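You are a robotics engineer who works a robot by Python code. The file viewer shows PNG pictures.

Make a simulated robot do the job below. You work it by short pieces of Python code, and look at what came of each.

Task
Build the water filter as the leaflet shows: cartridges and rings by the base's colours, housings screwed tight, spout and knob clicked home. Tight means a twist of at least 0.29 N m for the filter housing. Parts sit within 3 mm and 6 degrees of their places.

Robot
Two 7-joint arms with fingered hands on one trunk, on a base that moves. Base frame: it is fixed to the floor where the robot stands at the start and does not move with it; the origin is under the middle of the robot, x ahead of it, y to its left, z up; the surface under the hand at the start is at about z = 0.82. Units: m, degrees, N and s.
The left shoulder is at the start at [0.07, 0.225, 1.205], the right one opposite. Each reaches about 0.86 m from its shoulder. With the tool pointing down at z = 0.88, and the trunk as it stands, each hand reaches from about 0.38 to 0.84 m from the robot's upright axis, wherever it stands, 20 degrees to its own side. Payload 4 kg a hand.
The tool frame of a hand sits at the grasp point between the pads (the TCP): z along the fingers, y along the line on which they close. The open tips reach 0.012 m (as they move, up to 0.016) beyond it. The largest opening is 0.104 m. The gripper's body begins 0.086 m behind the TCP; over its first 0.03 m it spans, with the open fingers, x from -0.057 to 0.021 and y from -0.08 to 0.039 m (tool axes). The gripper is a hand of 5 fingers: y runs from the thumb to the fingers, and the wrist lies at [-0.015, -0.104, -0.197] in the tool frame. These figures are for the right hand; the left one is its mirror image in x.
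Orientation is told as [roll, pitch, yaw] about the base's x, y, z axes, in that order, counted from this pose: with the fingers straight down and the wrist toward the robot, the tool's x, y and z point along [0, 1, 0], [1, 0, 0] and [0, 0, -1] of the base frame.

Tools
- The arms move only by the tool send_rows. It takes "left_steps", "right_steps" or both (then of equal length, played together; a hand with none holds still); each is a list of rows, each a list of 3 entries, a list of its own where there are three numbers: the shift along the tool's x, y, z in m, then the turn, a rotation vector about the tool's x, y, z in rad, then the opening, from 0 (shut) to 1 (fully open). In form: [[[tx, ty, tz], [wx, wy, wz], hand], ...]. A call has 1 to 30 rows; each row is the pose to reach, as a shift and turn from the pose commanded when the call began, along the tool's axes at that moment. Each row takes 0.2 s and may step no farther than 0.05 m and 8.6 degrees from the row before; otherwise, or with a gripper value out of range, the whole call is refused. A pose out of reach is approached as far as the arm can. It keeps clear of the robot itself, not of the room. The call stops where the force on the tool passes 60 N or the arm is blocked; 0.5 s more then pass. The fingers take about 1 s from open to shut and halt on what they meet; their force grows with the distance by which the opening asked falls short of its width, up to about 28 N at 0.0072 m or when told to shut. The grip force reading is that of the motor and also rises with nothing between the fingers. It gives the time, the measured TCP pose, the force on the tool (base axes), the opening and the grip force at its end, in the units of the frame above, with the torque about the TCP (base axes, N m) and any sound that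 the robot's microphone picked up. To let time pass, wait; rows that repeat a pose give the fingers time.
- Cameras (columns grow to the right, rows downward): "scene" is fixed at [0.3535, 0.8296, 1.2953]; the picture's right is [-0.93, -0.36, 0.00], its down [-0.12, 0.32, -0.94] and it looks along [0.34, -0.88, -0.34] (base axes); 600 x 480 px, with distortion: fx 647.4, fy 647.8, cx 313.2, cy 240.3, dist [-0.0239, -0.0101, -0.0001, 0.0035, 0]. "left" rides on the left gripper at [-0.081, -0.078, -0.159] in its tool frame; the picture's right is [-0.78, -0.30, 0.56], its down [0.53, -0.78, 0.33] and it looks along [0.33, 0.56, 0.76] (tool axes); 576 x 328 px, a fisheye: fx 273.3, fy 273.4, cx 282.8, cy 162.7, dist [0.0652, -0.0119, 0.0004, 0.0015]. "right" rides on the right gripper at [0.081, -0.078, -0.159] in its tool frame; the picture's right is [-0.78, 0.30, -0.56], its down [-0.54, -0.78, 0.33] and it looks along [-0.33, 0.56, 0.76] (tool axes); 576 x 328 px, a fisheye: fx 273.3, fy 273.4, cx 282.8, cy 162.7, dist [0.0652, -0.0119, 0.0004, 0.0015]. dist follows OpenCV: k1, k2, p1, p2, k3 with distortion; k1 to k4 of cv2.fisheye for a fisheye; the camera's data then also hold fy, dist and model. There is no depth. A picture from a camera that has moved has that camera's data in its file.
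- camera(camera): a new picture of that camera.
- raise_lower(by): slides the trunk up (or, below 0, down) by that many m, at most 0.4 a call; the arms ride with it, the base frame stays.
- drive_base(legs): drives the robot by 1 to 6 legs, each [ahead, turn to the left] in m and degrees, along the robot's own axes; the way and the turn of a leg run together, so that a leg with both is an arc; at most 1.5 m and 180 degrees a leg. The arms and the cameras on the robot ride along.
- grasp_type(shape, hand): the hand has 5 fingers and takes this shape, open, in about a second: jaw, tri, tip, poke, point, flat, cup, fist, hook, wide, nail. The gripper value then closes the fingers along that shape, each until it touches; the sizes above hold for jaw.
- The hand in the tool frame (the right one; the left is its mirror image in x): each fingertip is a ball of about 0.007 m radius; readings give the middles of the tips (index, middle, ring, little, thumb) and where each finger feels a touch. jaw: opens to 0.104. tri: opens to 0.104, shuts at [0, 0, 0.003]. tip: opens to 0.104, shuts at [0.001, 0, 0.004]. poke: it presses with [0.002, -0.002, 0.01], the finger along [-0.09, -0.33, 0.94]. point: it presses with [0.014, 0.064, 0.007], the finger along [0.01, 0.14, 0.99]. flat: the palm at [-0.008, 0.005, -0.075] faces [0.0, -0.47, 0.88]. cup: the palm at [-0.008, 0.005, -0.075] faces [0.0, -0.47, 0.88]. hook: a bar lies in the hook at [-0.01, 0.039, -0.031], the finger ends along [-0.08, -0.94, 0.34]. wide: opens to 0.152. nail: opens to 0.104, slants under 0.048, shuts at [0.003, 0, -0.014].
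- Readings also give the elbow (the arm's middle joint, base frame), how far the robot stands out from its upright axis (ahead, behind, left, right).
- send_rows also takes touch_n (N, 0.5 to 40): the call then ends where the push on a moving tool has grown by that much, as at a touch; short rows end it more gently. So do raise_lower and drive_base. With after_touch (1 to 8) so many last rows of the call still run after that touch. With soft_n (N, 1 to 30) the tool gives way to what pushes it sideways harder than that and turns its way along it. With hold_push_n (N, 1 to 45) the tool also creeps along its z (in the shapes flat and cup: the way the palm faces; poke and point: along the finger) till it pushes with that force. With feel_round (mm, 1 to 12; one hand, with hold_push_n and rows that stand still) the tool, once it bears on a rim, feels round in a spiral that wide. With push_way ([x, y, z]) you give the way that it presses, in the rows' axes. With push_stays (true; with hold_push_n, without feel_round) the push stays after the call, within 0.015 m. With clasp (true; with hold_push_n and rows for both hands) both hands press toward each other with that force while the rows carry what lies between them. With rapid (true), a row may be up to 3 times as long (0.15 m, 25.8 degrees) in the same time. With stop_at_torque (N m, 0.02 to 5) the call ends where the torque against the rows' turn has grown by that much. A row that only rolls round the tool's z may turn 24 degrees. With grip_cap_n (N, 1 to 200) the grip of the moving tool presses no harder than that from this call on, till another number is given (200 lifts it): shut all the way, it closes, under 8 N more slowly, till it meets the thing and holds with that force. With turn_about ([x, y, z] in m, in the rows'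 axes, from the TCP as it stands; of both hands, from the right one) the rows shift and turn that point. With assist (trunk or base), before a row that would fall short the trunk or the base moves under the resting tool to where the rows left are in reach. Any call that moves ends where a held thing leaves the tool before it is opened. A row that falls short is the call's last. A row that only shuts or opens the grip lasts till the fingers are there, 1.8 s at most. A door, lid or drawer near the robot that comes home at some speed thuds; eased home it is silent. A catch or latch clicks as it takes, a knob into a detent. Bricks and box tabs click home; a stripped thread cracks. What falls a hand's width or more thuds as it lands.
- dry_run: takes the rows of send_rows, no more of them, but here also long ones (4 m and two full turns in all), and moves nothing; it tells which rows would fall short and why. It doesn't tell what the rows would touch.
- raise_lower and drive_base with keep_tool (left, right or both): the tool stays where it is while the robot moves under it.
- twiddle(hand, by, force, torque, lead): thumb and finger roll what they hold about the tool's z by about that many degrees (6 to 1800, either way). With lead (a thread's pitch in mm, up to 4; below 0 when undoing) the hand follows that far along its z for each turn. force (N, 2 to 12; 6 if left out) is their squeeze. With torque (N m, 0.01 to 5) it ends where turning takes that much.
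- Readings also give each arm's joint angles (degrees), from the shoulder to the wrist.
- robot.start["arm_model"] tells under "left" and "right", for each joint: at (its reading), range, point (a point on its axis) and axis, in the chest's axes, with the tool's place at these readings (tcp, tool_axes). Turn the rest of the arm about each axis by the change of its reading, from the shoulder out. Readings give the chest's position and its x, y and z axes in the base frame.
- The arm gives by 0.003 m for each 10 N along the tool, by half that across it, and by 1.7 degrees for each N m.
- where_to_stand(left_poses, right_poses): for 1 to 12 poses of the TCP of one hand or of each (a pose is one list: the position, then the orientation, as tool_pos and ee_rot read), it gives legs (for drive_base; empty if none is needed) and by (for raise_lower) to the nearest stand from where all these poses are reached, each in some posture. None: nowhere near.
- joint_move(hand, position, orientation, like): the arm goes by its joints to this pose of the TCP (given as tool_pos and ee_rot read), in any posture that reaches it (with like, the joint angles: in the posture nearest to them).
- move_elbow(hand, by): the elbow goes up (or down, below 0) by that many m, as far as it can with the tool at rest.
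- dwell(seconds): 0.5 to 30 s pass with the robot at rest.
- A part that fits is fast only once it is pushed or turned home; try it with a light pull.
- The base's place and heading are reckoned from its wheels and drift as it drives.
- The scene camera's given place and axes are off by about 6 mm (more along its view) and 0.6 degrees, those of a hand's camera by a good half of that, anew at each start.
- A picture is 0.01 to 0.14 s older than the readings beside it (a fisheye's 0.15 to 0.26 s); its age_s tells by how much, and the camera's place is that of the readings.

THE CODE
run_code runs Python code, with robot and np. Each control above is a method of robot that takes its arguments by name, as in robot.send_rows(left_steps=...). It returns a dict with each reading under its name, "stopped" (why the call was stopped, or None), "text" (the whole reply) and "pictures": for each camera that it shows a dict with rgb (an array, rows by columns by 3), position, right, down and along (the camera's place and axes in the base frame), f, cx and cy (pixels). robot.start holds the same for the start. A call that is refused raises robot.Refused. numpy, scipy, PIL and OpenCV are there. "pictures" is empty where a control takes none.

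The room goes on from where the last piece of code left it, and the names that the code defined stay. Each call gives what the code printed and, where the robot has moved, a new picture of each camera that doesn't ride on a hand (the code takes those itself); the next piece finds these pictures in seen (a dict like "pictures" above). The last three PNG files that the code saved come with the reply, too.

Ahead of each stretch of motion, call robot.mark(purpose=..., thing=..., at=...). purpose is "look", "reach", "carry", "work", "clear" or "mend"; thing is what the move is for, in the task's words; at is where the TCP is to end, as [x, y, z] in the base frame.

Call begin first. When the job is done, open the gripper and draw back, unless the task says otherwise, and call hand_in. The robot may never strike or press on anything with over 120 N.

Request:
begin()

```text
The code runs in /workdir/runs/start0.
t: 0.0
left_tool_pos: [0.5695, 0.1714, 1.1858]
left_ee_rot: [0.1, 0.1, 0.1]
left_force: [0.8, -0.2, 0.4]
left_wrist_torque: [-0.02, 0.0, -0.02]
left_opening: 0.1037
left_gripper_force: 0.0
left_shape: jaw
left_fingertips: [[-0.0056, 0.0583, 0.0028], [0.0111, 0.0591, 0.0036], [0.0283, 0.0598, 0.0], [0.0436, 0.0577, -0.0189], [-0.0002, -0.0593, 0.0028]]
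left_joint angles: [85.4, 35.6, -50.4, 101.6, 59.1, -106.5, 49.6]
left_elbow: [0.348, 0.4037, 1.1942]
right_tool_pos: [0.5735, -0.2125, 1.1018]
right_ee_rot: [-0.1, -0.1, 0.0]
right_force: [0.8, 0.3, 0.2]
right_wrist_torque: [0.01, -0.05, 0.0]
right_opening: 0.1036
right_gripper_force: 0.0
right_shape: jaw
right_fingertips: [[0.0067, 0.0578, 0.0029], [-0.0115, 0.0591, 0.0036], [-0.0277, 0.0592, 0.0007], [-0.0426, 0.0571, -0.0188], [-0.0009, -0.0601, 0.0016]]
right_joint angles: [69.9, 42.5, -45.5, 107.9, -127.2, 99.7, -134.1]
right_elbow: [0.3119, -0.4366, 1.1309]
trunk travel left (down, up): [-0.7, 0.24]
robot x, y, heading: [-0.0027, 0.0012, -0.1]
stands out: [0.649, 0.27, 0.484, 0.518]
chest position: [0.0001, 0.0006, 1.2043]
chest axes: [[1.0, 0.0, -0.0002], [0.0, 1.0, 0.0], [0.0002, 0.0, 1.0]]
at 0 s; pictures: scene
```

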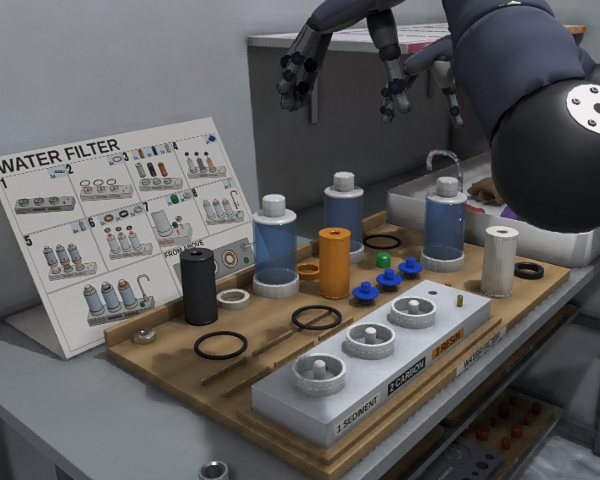

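```python
from PIL import Image
import cv2, json
print(robot.start.keys())
def save(p,name,scale=1,crop=None):
    im=p['rgb'] if isinstance(p,dict) else p
    if crop: im=im[crop[1]:crop[3],crop[0]:crop[2]]
    if scale!=1: im=cv2.resize(np.ascontiguousarray(im),None,fx=scale,fy=scale,interpolation=cv2.INTER_CUBIC)
    Image.fromarray(im).save(name)
P0={}
for c in ['scene','left','right']:
    r=robot.camera(camera=c)
    P0[c]=r['pictures'][c]
    print(c,{k:v for k,v in P0[c].items() if k!='rgb'})
save(P0['scene'],'s.png',2.5);save(P0['left'],'l.png',2.5);save(P0['right'],'r.png',2.5)
print(robot.start['arm_model'])
```

```text
dict_keys(['stopped', 'text', 't', 'left_tool_pos', 'left_ee_rot', 'left_force', 'left_wrist_torque', 'left_opening', 'left_gripper_force', 'left_shape', 'left_fingertips', 'left_joint angles', 'left_elbow', 'right_tool_pos', 'right_ee_rot', 'right_force', 'right_wrist_torque', 'right_opening', 'right_gripper_force', 'right_shape', 'right_fingertips', 'right_joint angles', 'right_elbow', 'trunk travel left (down, up)', 'robot x, y, heading', 'stands out', 'chest position', 'chest axes', 'pictures', 'arm_model'])
scene {'position': array([0.3535, 0.8296, 1.2953]), 'right': array([-0.9319, -0.3628,  0.    ]), 'down': array([-0.1241,  0.3189, -0.9396]), 'along': array([ 0.3409, -0.8756, -0.3422]), 'f': 647.4, 'cx': 313.2, 'cy': 240.3, 'fy': 647.8, 'dist': array([-0.0239, -0.0101, -0.0001,  0.0035,  0.    ]), 'model': 'radial', 'age_s': 0.126}
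left {'position': array([0.4935, 0.0912, 1.3443]), 'right': array([-0.2954, -0.777 , -0.5558]), 'down': array([-0.7775,  0.5336, -0.3328]), 'along': array([ 0.5552,  0.3337, -0.7618]), 'f': 273.3, 'cx': 282.8, 'cy': 162.7, 'fy': 273.4, 'dist': array([ 0.0652, -0.0119,  0.0004,  0.0015]), 'model': 'fisheye', 'age_s': 0.216}
right {'position': array([ 0.4956, -0.1302,  1.2607]), 'right': array([ 0.297 , -0.7752,  0.5575]), 'down': array([-0.7768, -0.5357, -0.3311]), 'along': array([ 0.5553, -0.3347, -0.7613]), 'f': 273.3, 'cx': 282.8, 'cy': 162.7, 'fy': 273.4, 'dist': array([ 0.0652, -0.0119,  0.0004,  0.0015]), 'model': 'fisheye', 'age_s': 0.185}
{'left': {'at': [85.41, 35.57, -50.36, 101.59, 59.06, -106.53, 49.64], 'range': [[-66.0, 170.0], [-23.0, 147.0], [-147.0, 147.0], [2.0, 144.0], [-164.0, 164.0], [-115.0, 115.0], [-172.0, 172.0]], 'point': [[0.0698, 0.155, 0.0001], [0.0698, 0.225, 0.0001], [0.15, 0.2826, -0.0064], [0.3473, 0.4044, -0.0094], [0.3973, 0.3408, 0.0514], [0.4657, 0.1869, 0.1781], [0.4988, 0.1869, 0.1341]], 'axis': [[0.0, -1.0, 0.0], [0.0799, 0.0, 0.9968], [-0.8108, -0.5816, 0.065], [0.3083, -0.519, -0.7972], [-0.3244, 0.7305, -0.601], [-0.6085, -0.6476, -0.4586], [-0.6019, 0.0001, 0.7985]], 'slides': [False, False, False, False, False, False, False], 'tcp': [0.5702, 0.1718, -0.0192], 'tool_axes': [[0.0, 1.0, -0.0001], [1.0, 0.0, 0.0002], [0.0002, -0.0001, -1.0]]}, 'right': {'at': [69.94, 42.49, -45.54, 107.92, -127.18, 99.66, -134.05], 'range': [[-66.0, 170.0], [-23.0, 147.0], [-147.0, 147.0], [2.0, 144.0], [-164.0, 164.0], [-115.0, 115.0], [-172.0, 172.0]], 'point': [[0.0698, -0.155, 0.0001], [0.0698, -0.225, 0.0001], [0.1383, -0.2919, -0.0249], [0.3122, -0.4374, -0.0735], [0.3739, -0.3767, -0.021], [0.468, -0.2273, 0.0942], [0.5011, -0.2273, 0.0503]],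 'axis': [[0.0, -1.0, 0.0], [-0.3428, 0.0, -0.9394], [0.6927, -0.6755, -0.2528], [-0.1998, -0.5165, 0.8327], [0.4462, 0.7086, 0.5466], [-0.5743, 0.6952, -0.4323], [0.6017, 0.0004, -0.7987]], 'slides': [False, False, False, False, False, False, False], 'tcp': [0.5724, -0.2123, -0.1031], 'tool_axes': [[-0.0004, 1.0, 0.0002], [1.0, 0.0004, -0.0001], [-0.0001, 0.0002, -1.0]]}}
at 0 s; pictures: s.png, l.png, r.png
```

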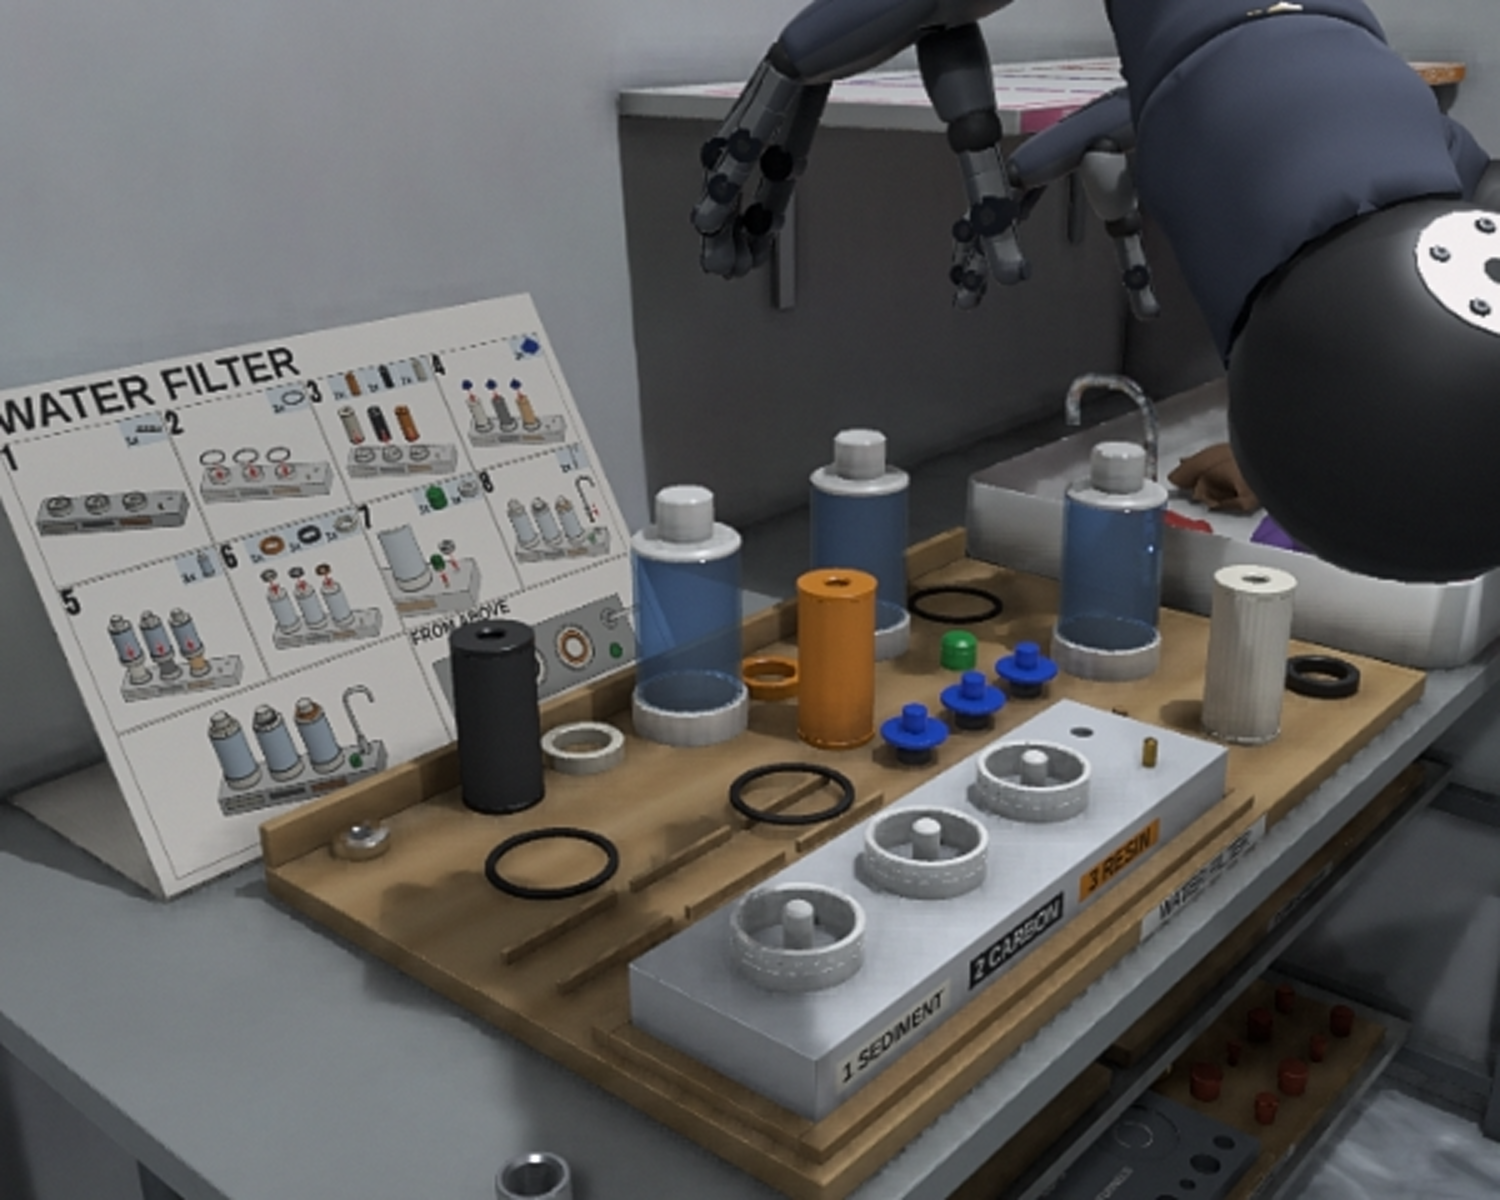

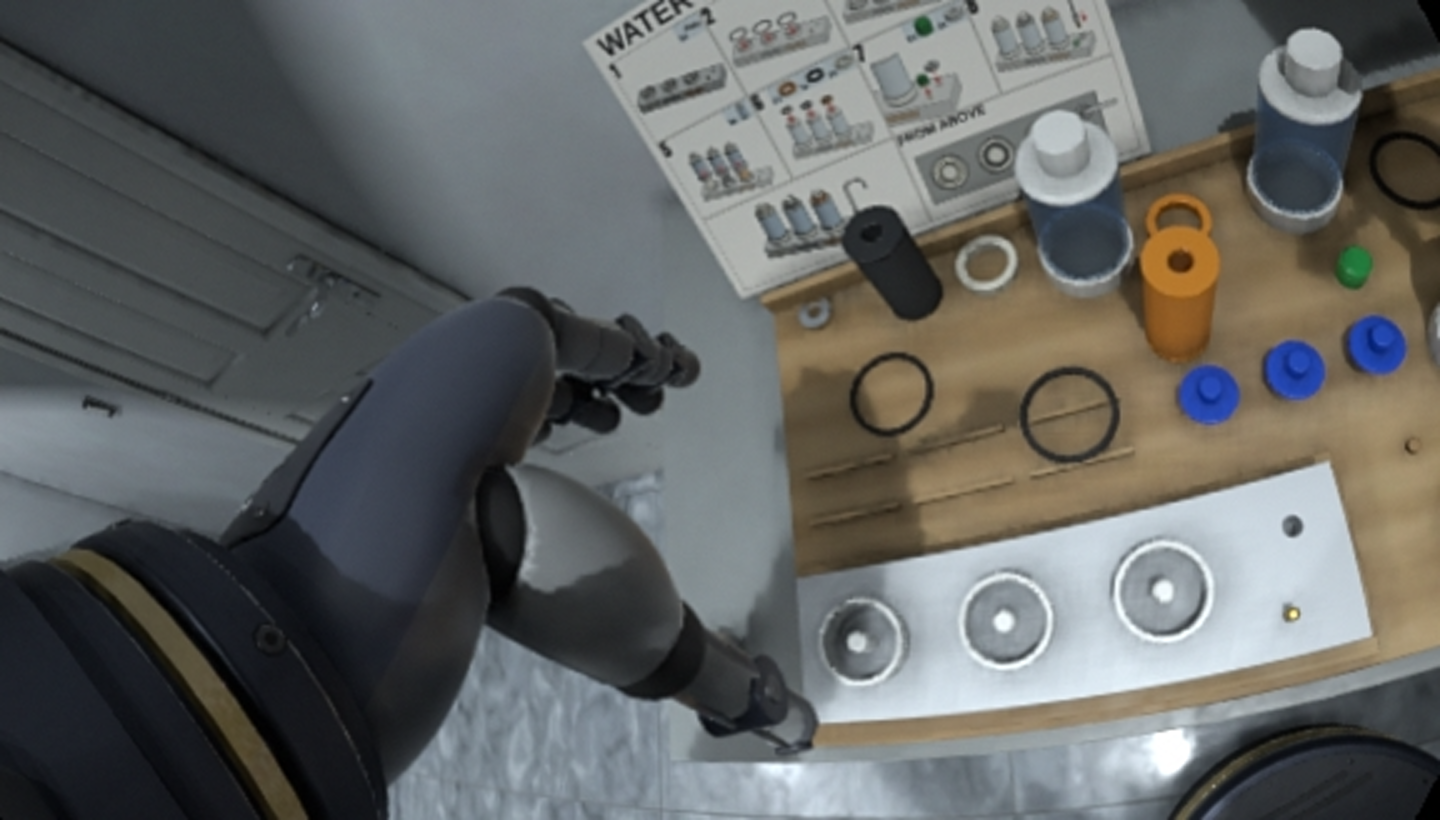

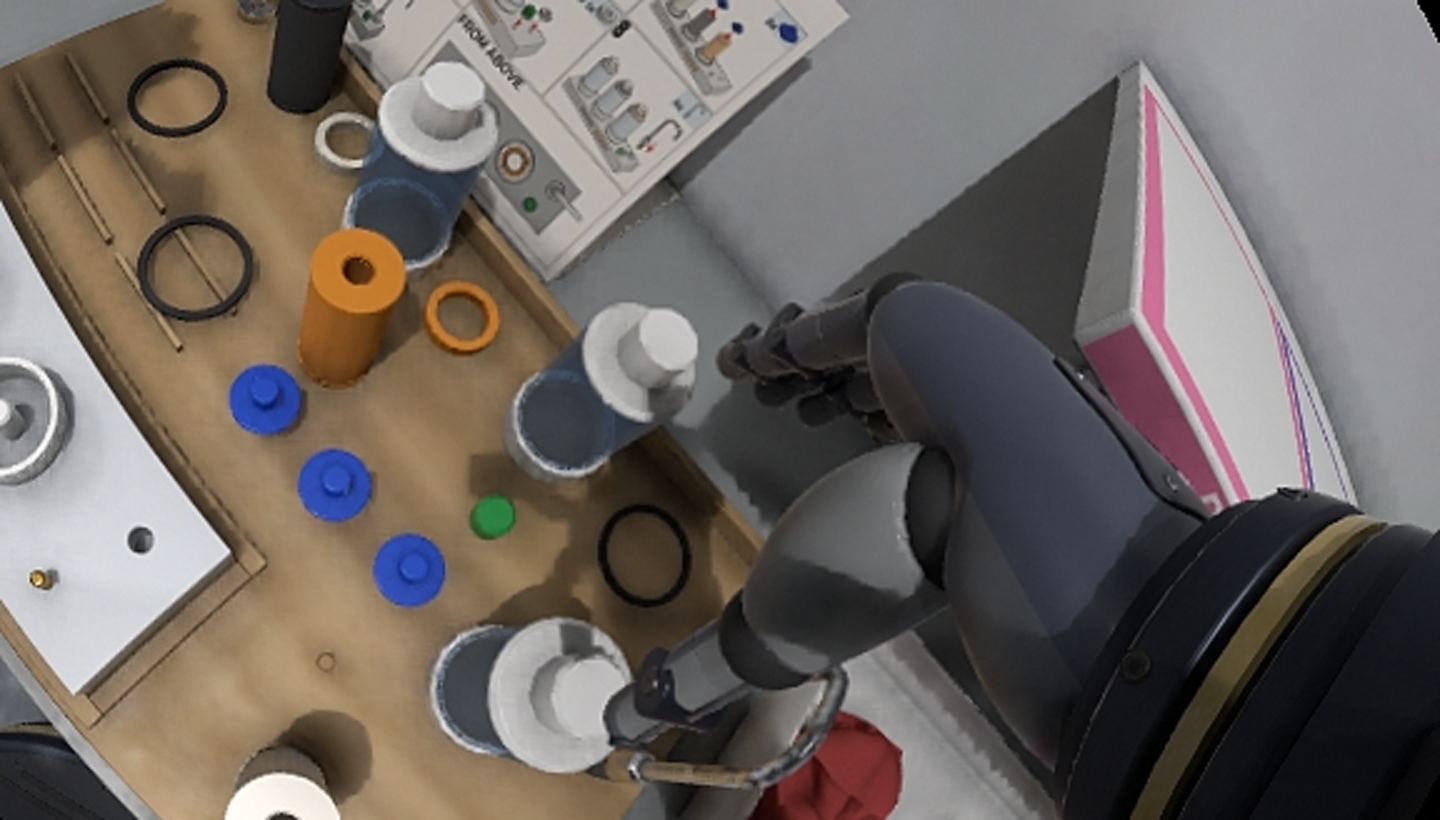

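```python
def avg(c,n=6):
    ps=[robot.camera(camera=c)['pictures'][c] for i in range(n)]
    p=dict(ps[-1]); p['rgb']=np.mean([q['rgb'].astype(float) for q in ps],0).round().astype(np.uint8)
    print('diff',np.abs(ps[0]['rgb'].astype(float)-ps[-1]['rgb']).mean())
    return p
for c in P0: P0[c]=avg(c)
save(P0['scene'],'s.png',6,(0,110,265,370))
save(P0['left'],'l.png',6,(225,0,470,130))
save(P0['right'],'r.png',7,(120,0,350,130))
```

```text
diff 0.7983981481481481
diff 3.658398966802168
diff 1.9491075965447155
at 0 s; pictures: s.png, l.png, r.png
```

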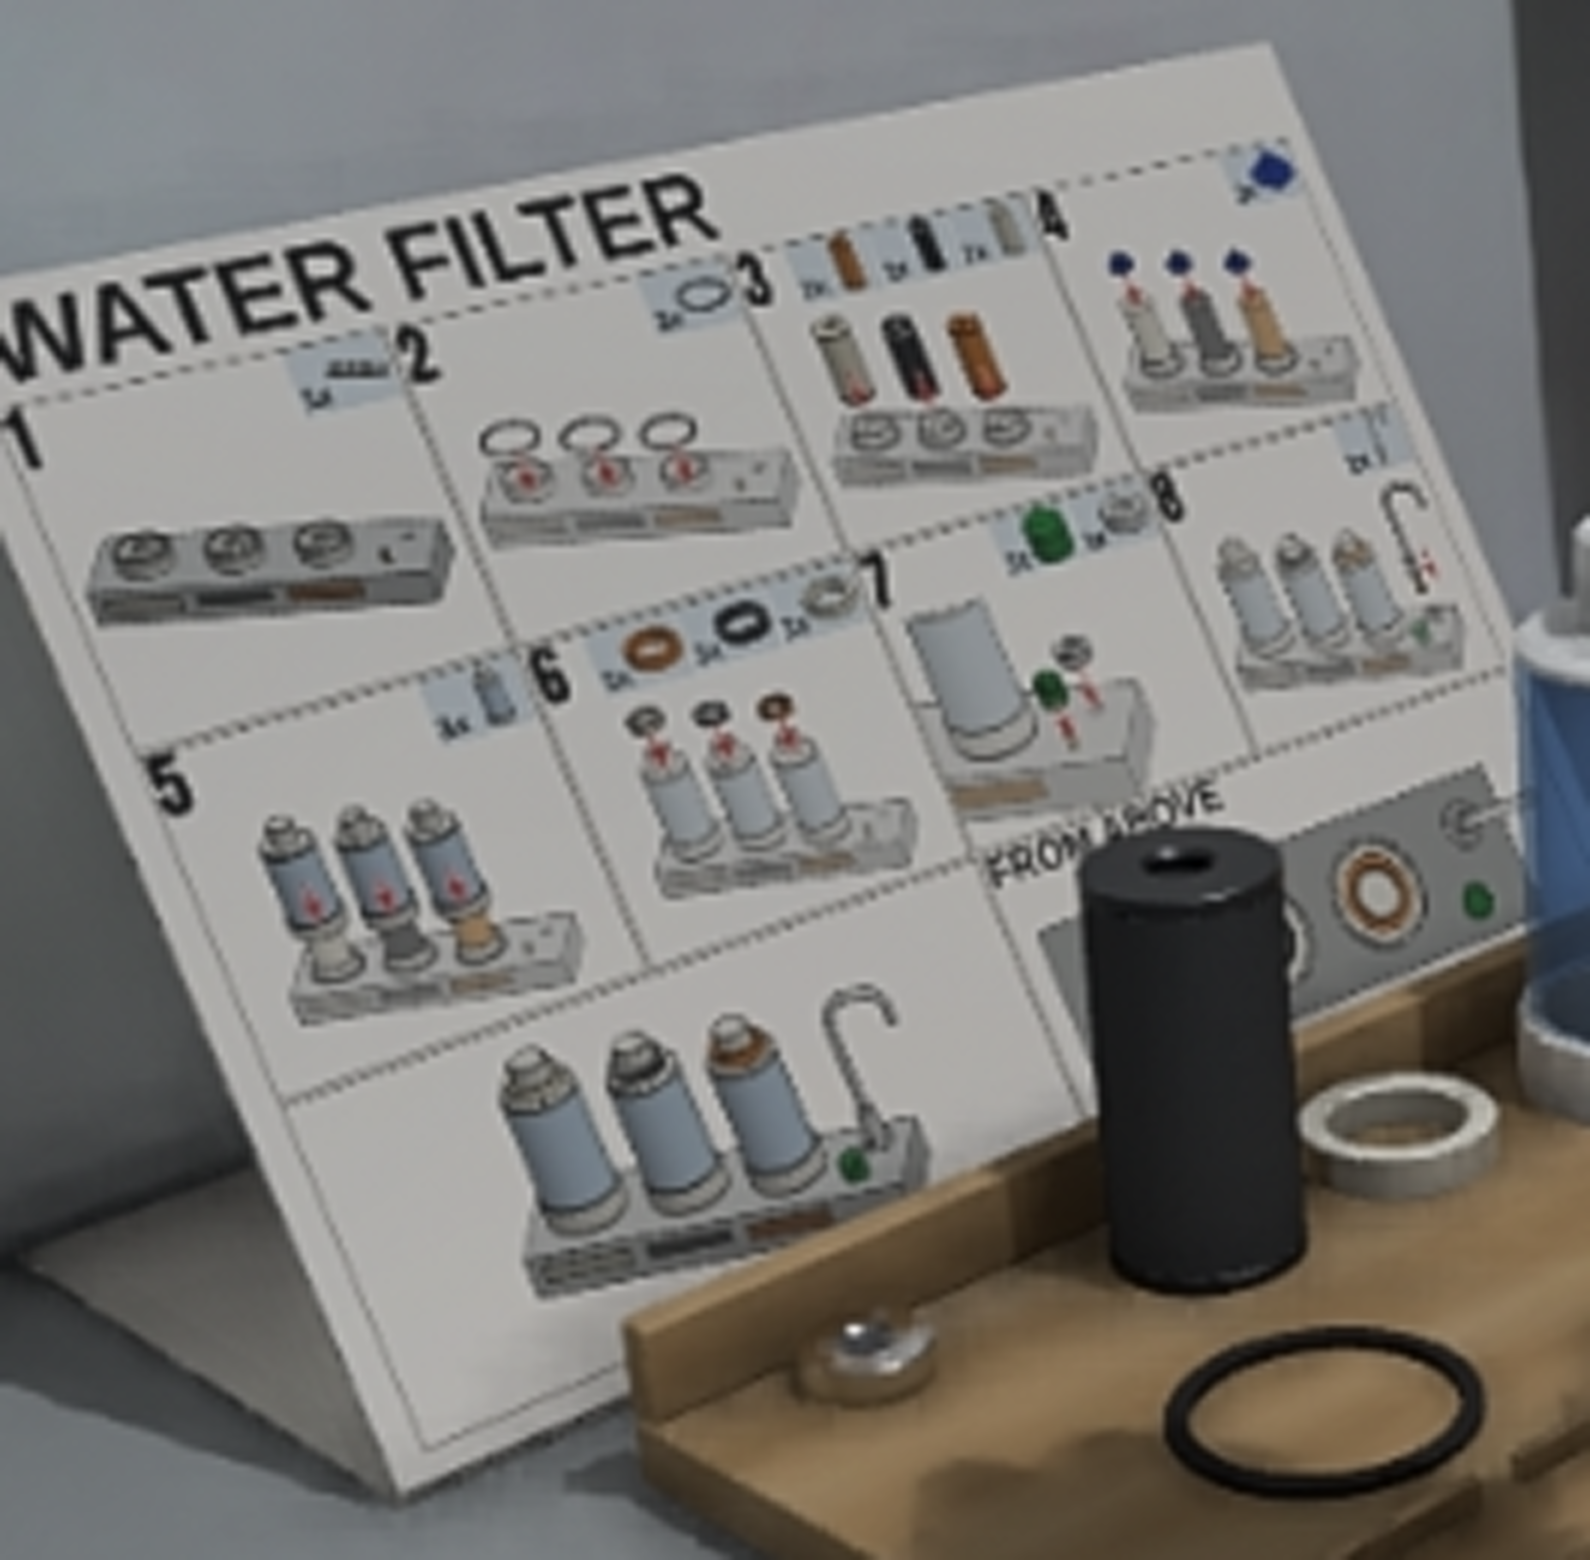

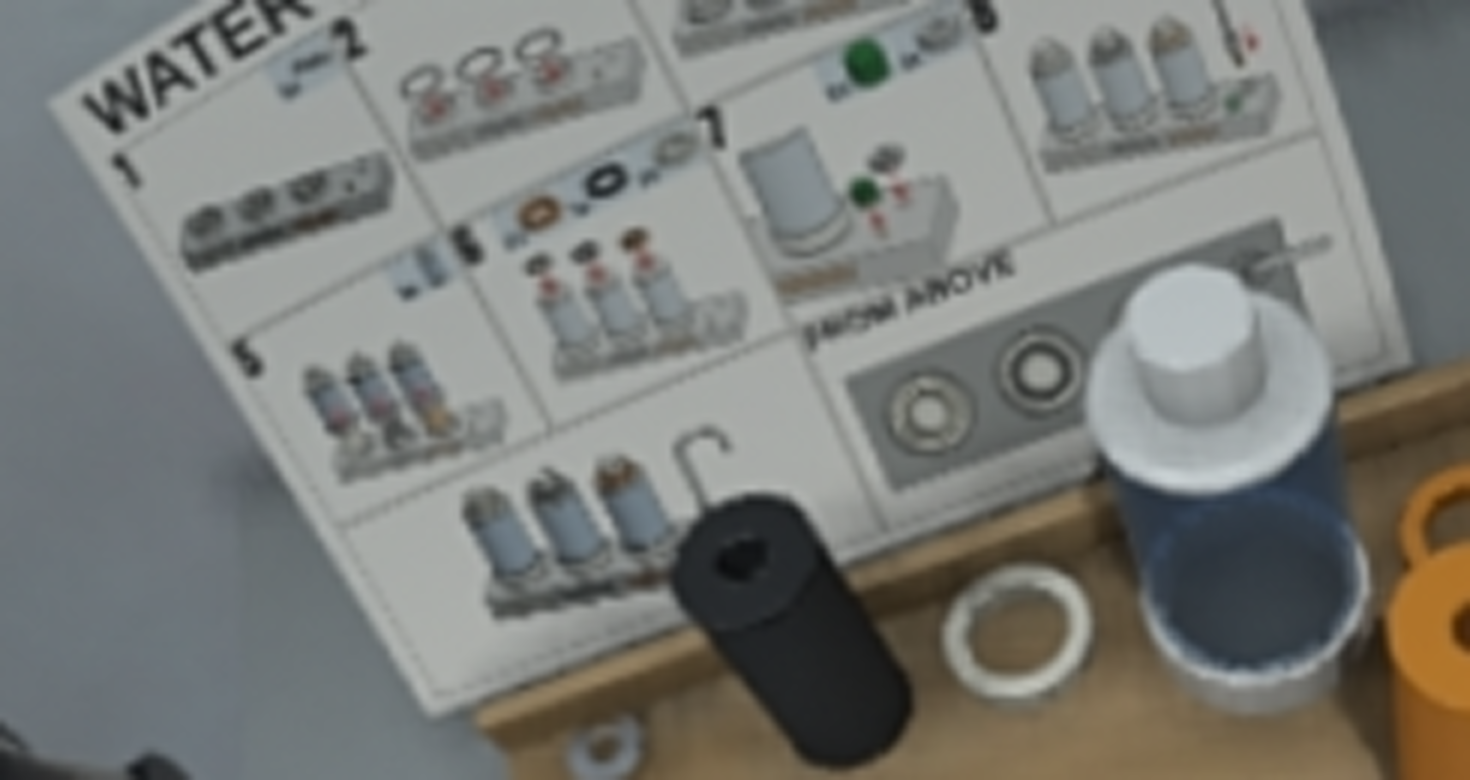

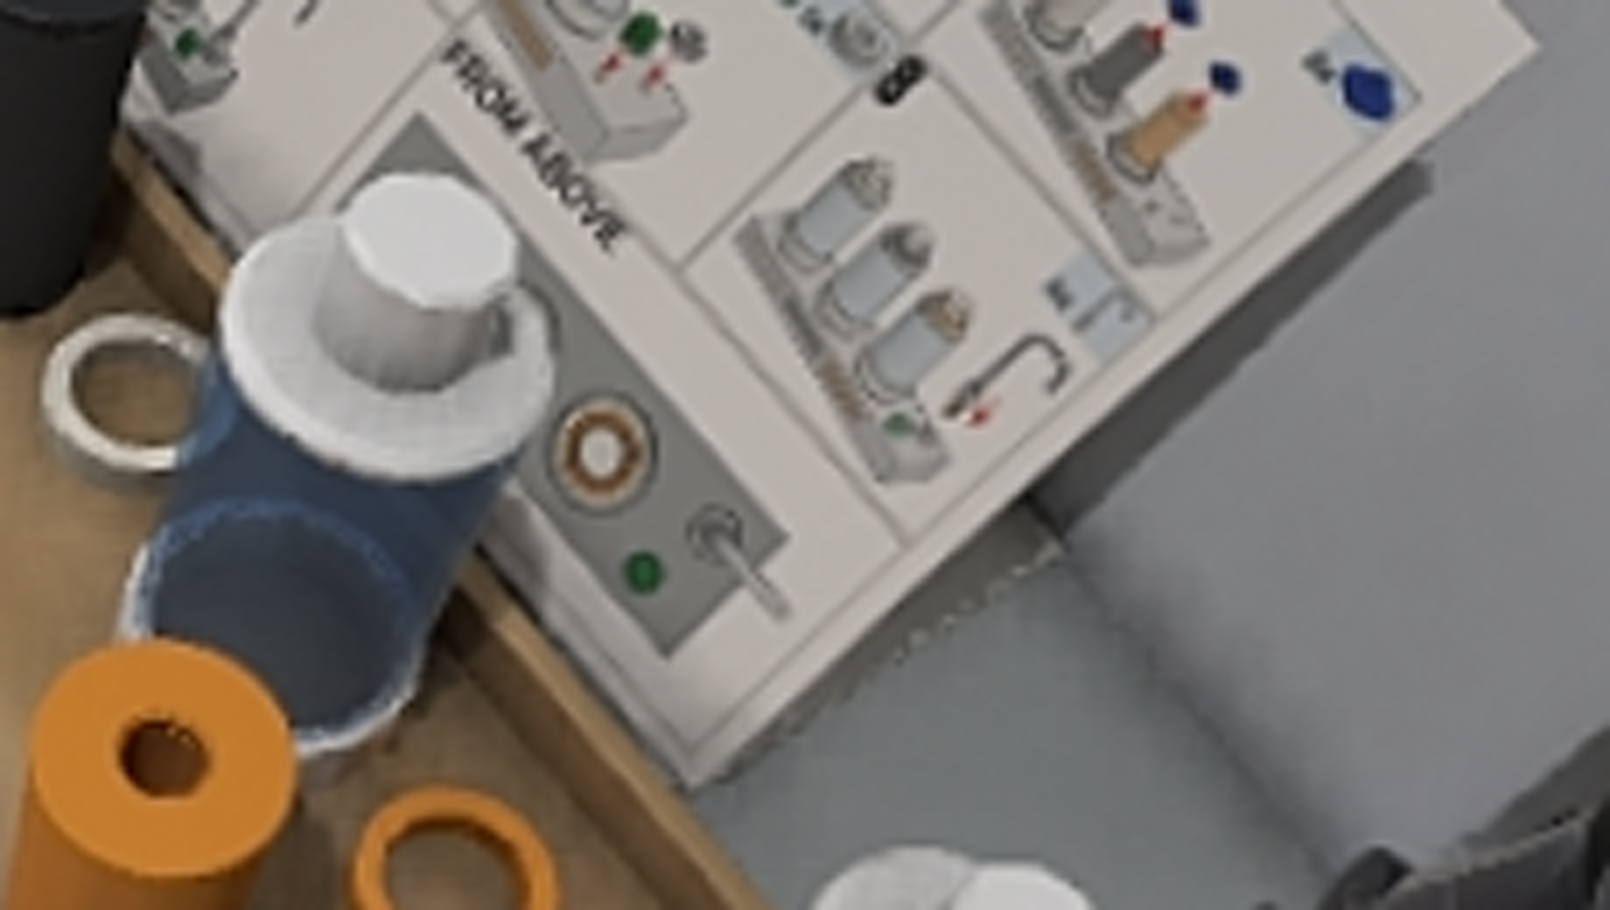

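```python
save(P0['scene'],'s.png',6,(240,260,510,460))
save(P0['scene'],'l.png',6,(330,135,570,330))
save(P0['scene'],'r.png',6,(110,180,380,400))
```

```text
at 0 s; pictures: s.png, l.png, r.png
```

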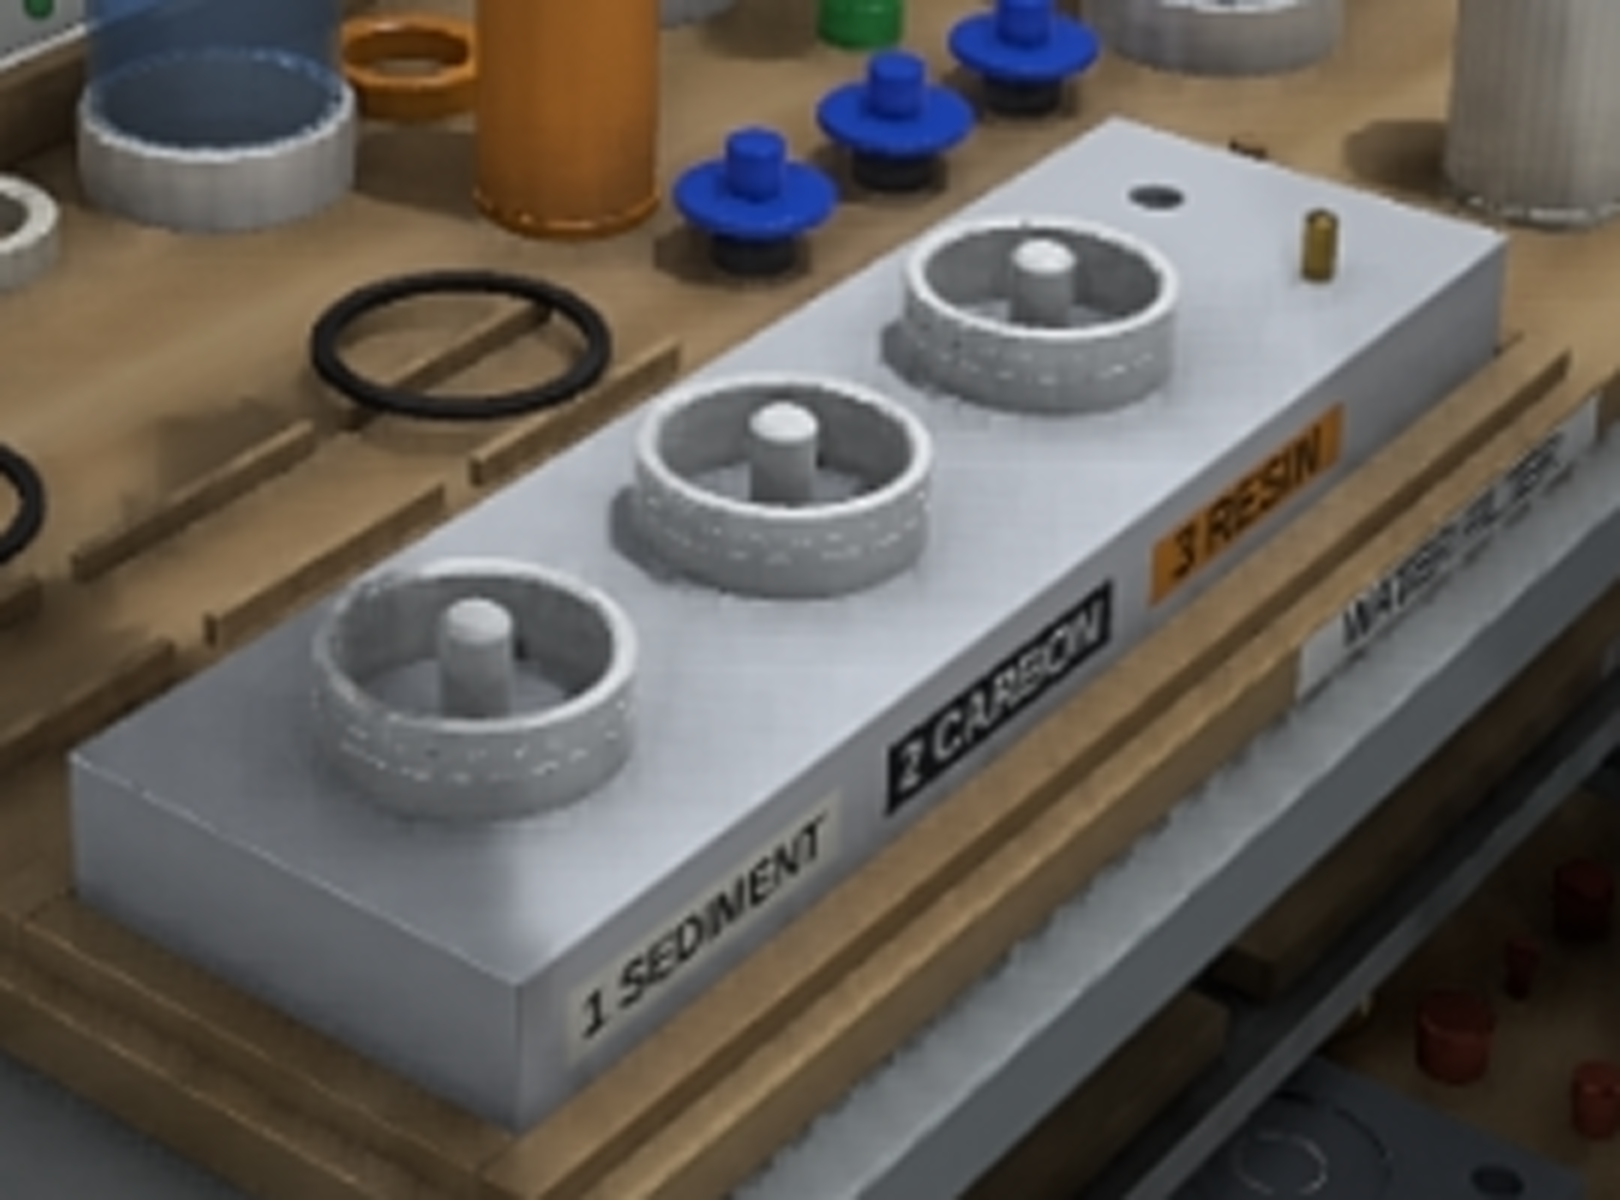

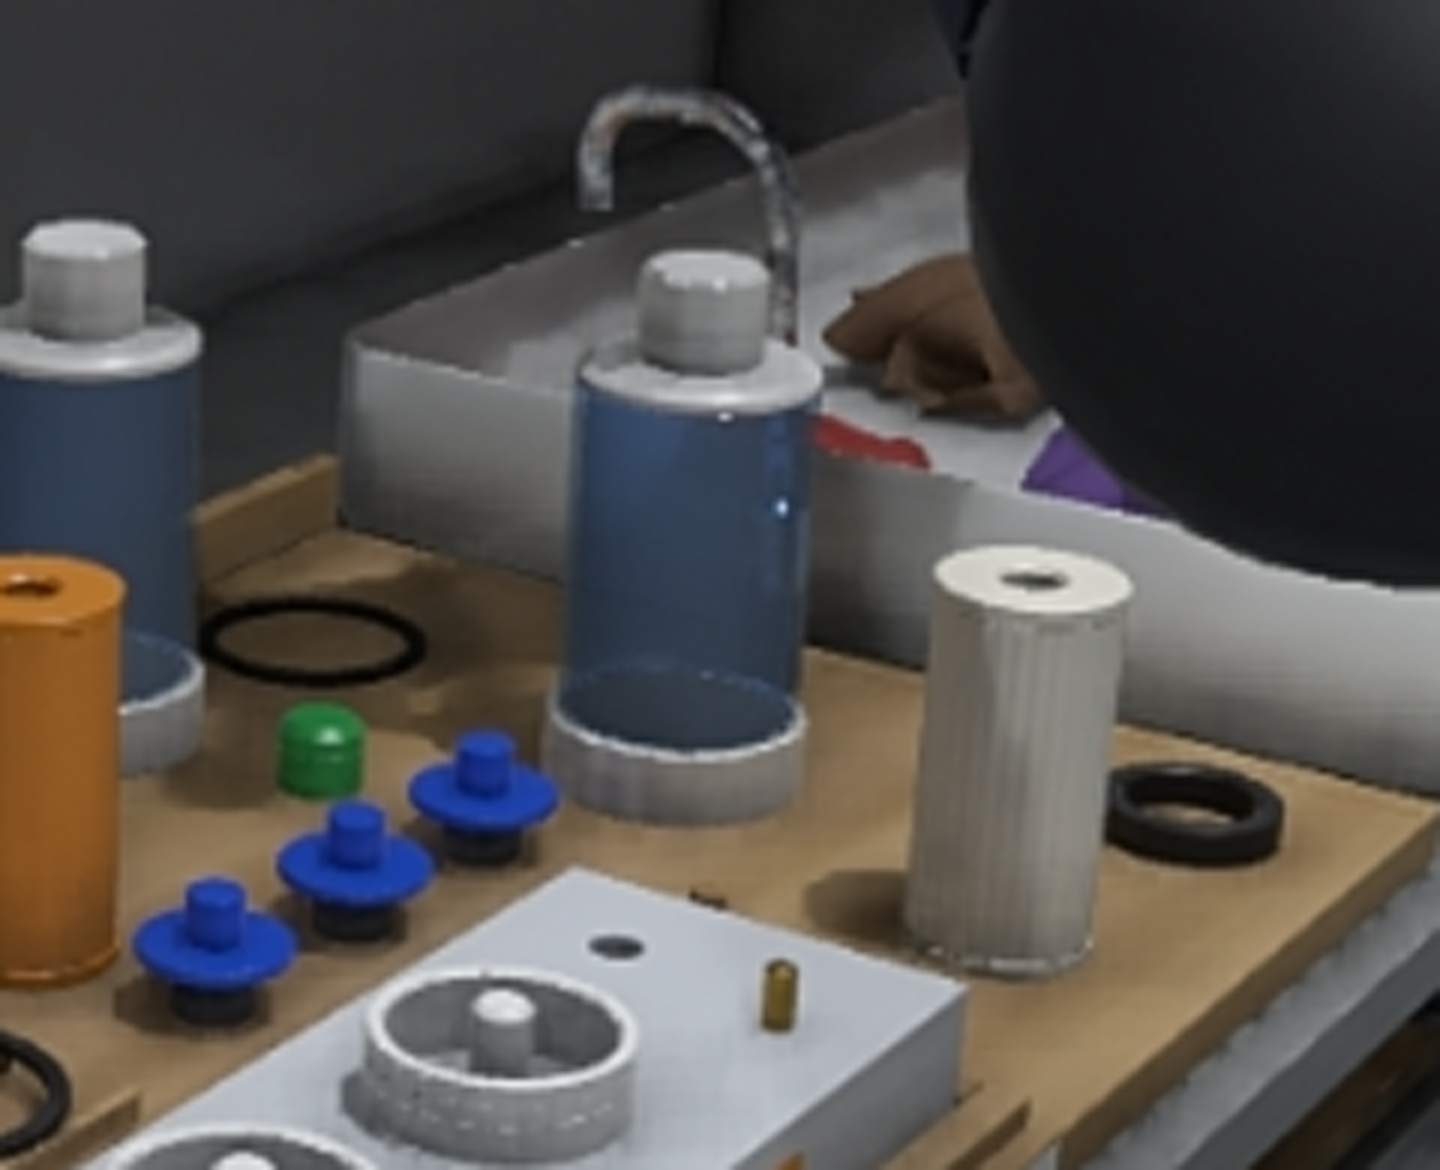

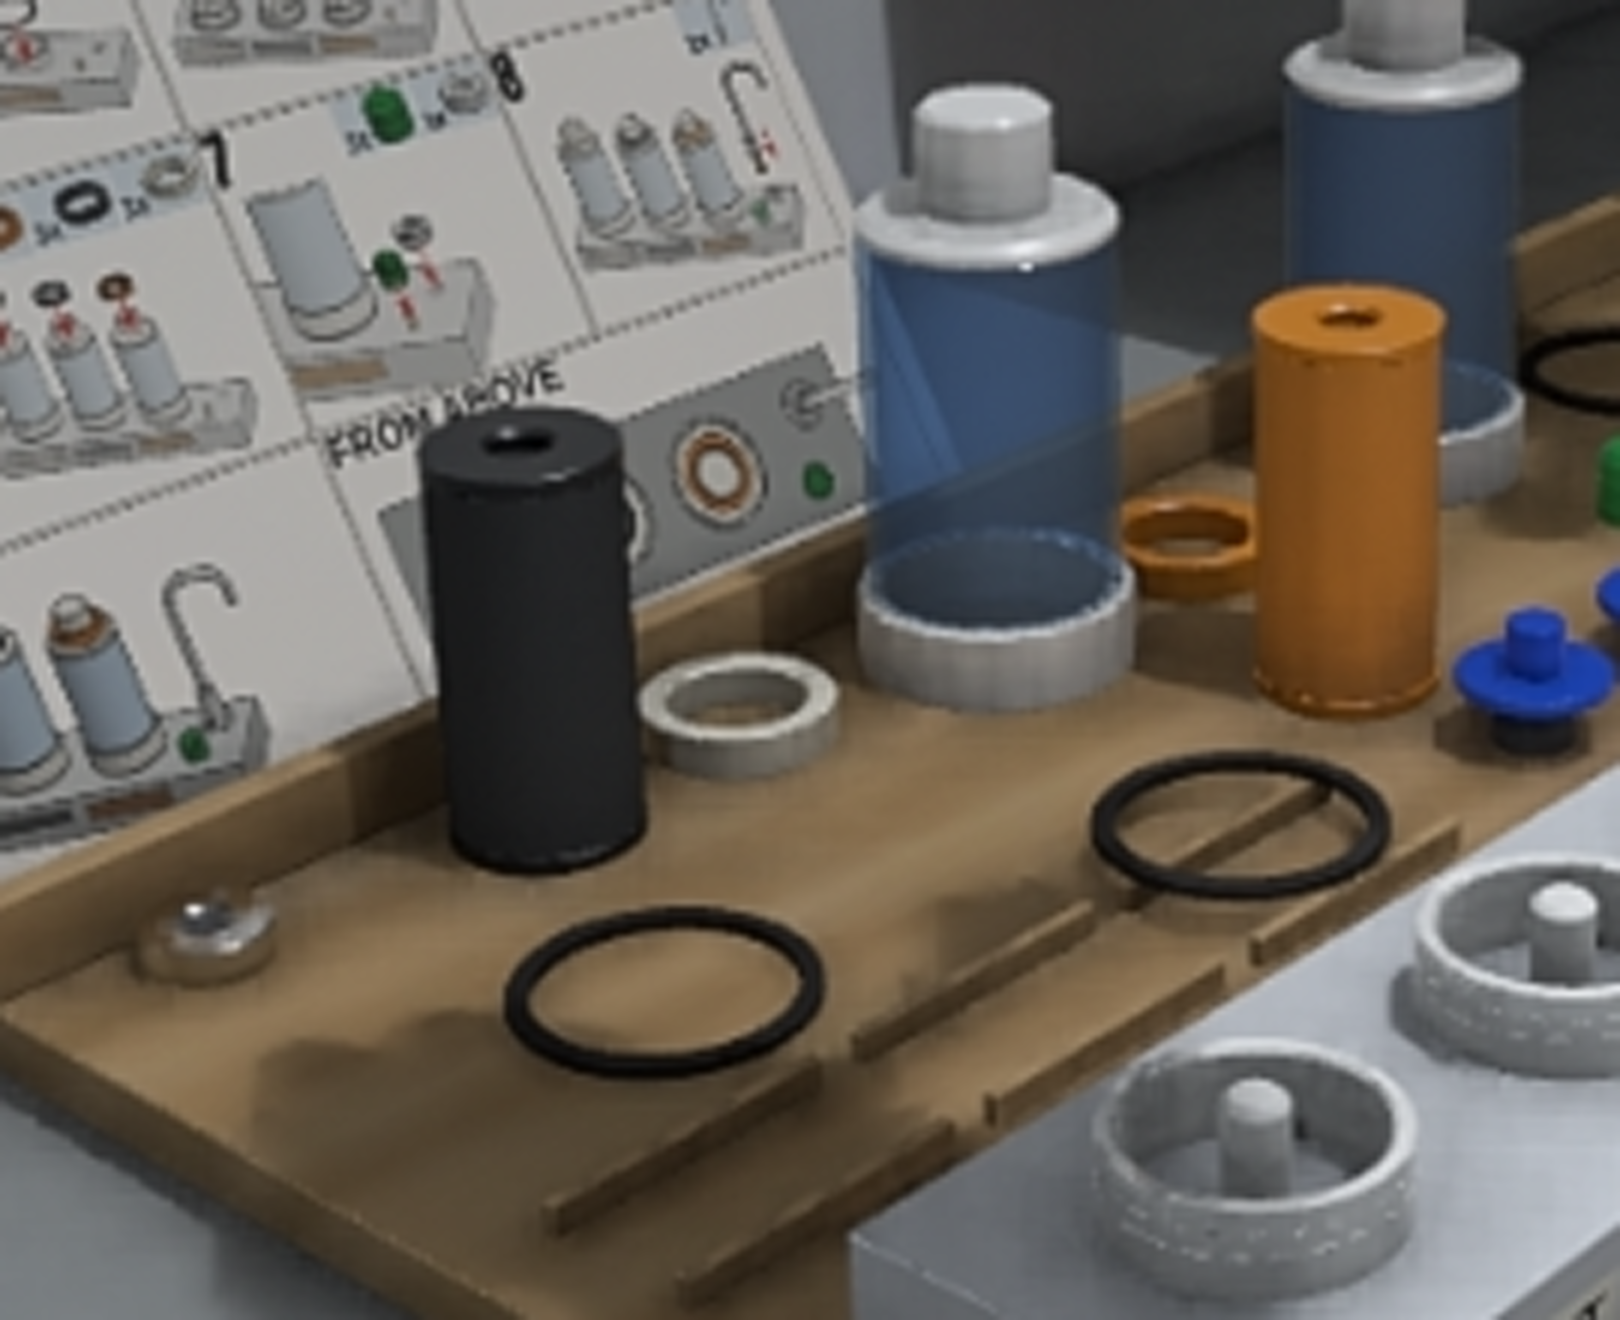

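```python
from scipy.spatial.transform import Rotation as Rot
from scipy.optimize import least_squares
from scipy.ndimage import map_coordinates
np.set_printoptions(precision=4,suppress=True,linewidth=160)
def camR(p):
    M=np.stack([p['right'],p['down'],p['along']],1)
    u,s,vt=np.linalg.svd(M); return u@vt
def proj(p,X):
    X=np.atleast_2d(np.asarray(X,float)); Y=(X-p['position'])@camR(p)
    d=p['dist']
    if p['model']=='fisheye':
        r=np.hypot(Y[:,0],Y[:,1])+1e-12; th=np.arctan2(r,Y[:,2])
        td=th*(1+d[0]*th**2+d[1]*th**4+d[2]*th**6+d[3]*th**8)
        x=Y[:,0]/r*td; y=Y[:,1]/r*td
    else:
        a=Y[:,0]/Y[:,2]; b=Y[:,1]/Y[:,2]; r2=a*a+b*b
        k=1+d[0]*r2+d[1]*r2**2+d[4]*r2**3
        x=a*k+2*d[2]*a*b+d[3]*(r2+2*a*a); y=b*k+d[2]*(r2+2*b*b)+2*d[3]*a*b
    return np.stack([p['f']*x+p['cx'],p['fy']*y+p['cy']],1)
def ray(p,uv):
    uv=np.atleast_2d(np.asarray(uv,float)); x=(uv[:,0]-p['cx'])/p['f']; y=(uv[:,1]-p['cy'])/p['fy']; d=p['dist']
    if p['model']=='fisheye':
        td=np.hypot(x,y)+1e-12; th=td.copy()
        for i in range(20): th=td/(1+d[0]*th**2+d[1]*th**4+d[2]*th**6+d[3]*th**8)
        Y=np.stack([x/td*np.sin(th),y/td*np.sin(th),np.cos(th)],1)
    else:
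        a=x.copy();b=y.copy()
        for i in range(20):
            r2=a*a+b*b;k=1+d[0]*r2+d[1]*r2**2+d[4]*r2**3
            a,b=(x-2*d[2]*a*b-d[3]*(r2+2*a*a))/k,(y-d[2]*(r2+2*b*b)-2*d[3]*a*b)/k
        Y=np.stack([a,b,np.ones_like(a)],1);Y/=np.linalg.norm(Y,axis=1)[:,None]
    return Y@camR(p).T
def onz(p,uv,z):
    D=ray(p,uv); return p['position']+D*((z-p['position'][2])/D[:,2])[:,None]
def tri(obs):
    A=np.zeros((3,3));b=np.zeros(3)
    for p,uv in obs:
        d=ray(p,uv)[0];M=np.eye(3)-np.outer(d,d);A+=M;b+=M@p['position']
    X=np.linalg.solve(A,b)
    return X,[ (proj(p,X)[0]-uv).round(1).tolist() for p,uv in obs]
def px(u,v,scale,crop=(0,0)): return np.array([(u+.5)/scale-.5+crop[0],(v+.5)/scale-.5+crop[1]])
save(P0['left'],'l.png',6,(310,60,576,310))
save(P0['right'],'r.png',6,(0,0,270,190))
save(P0['right'],'s.png',5,(0,130,370,328))
```

```text
at 0 s; pictures: l.png, r.png, s.png
```

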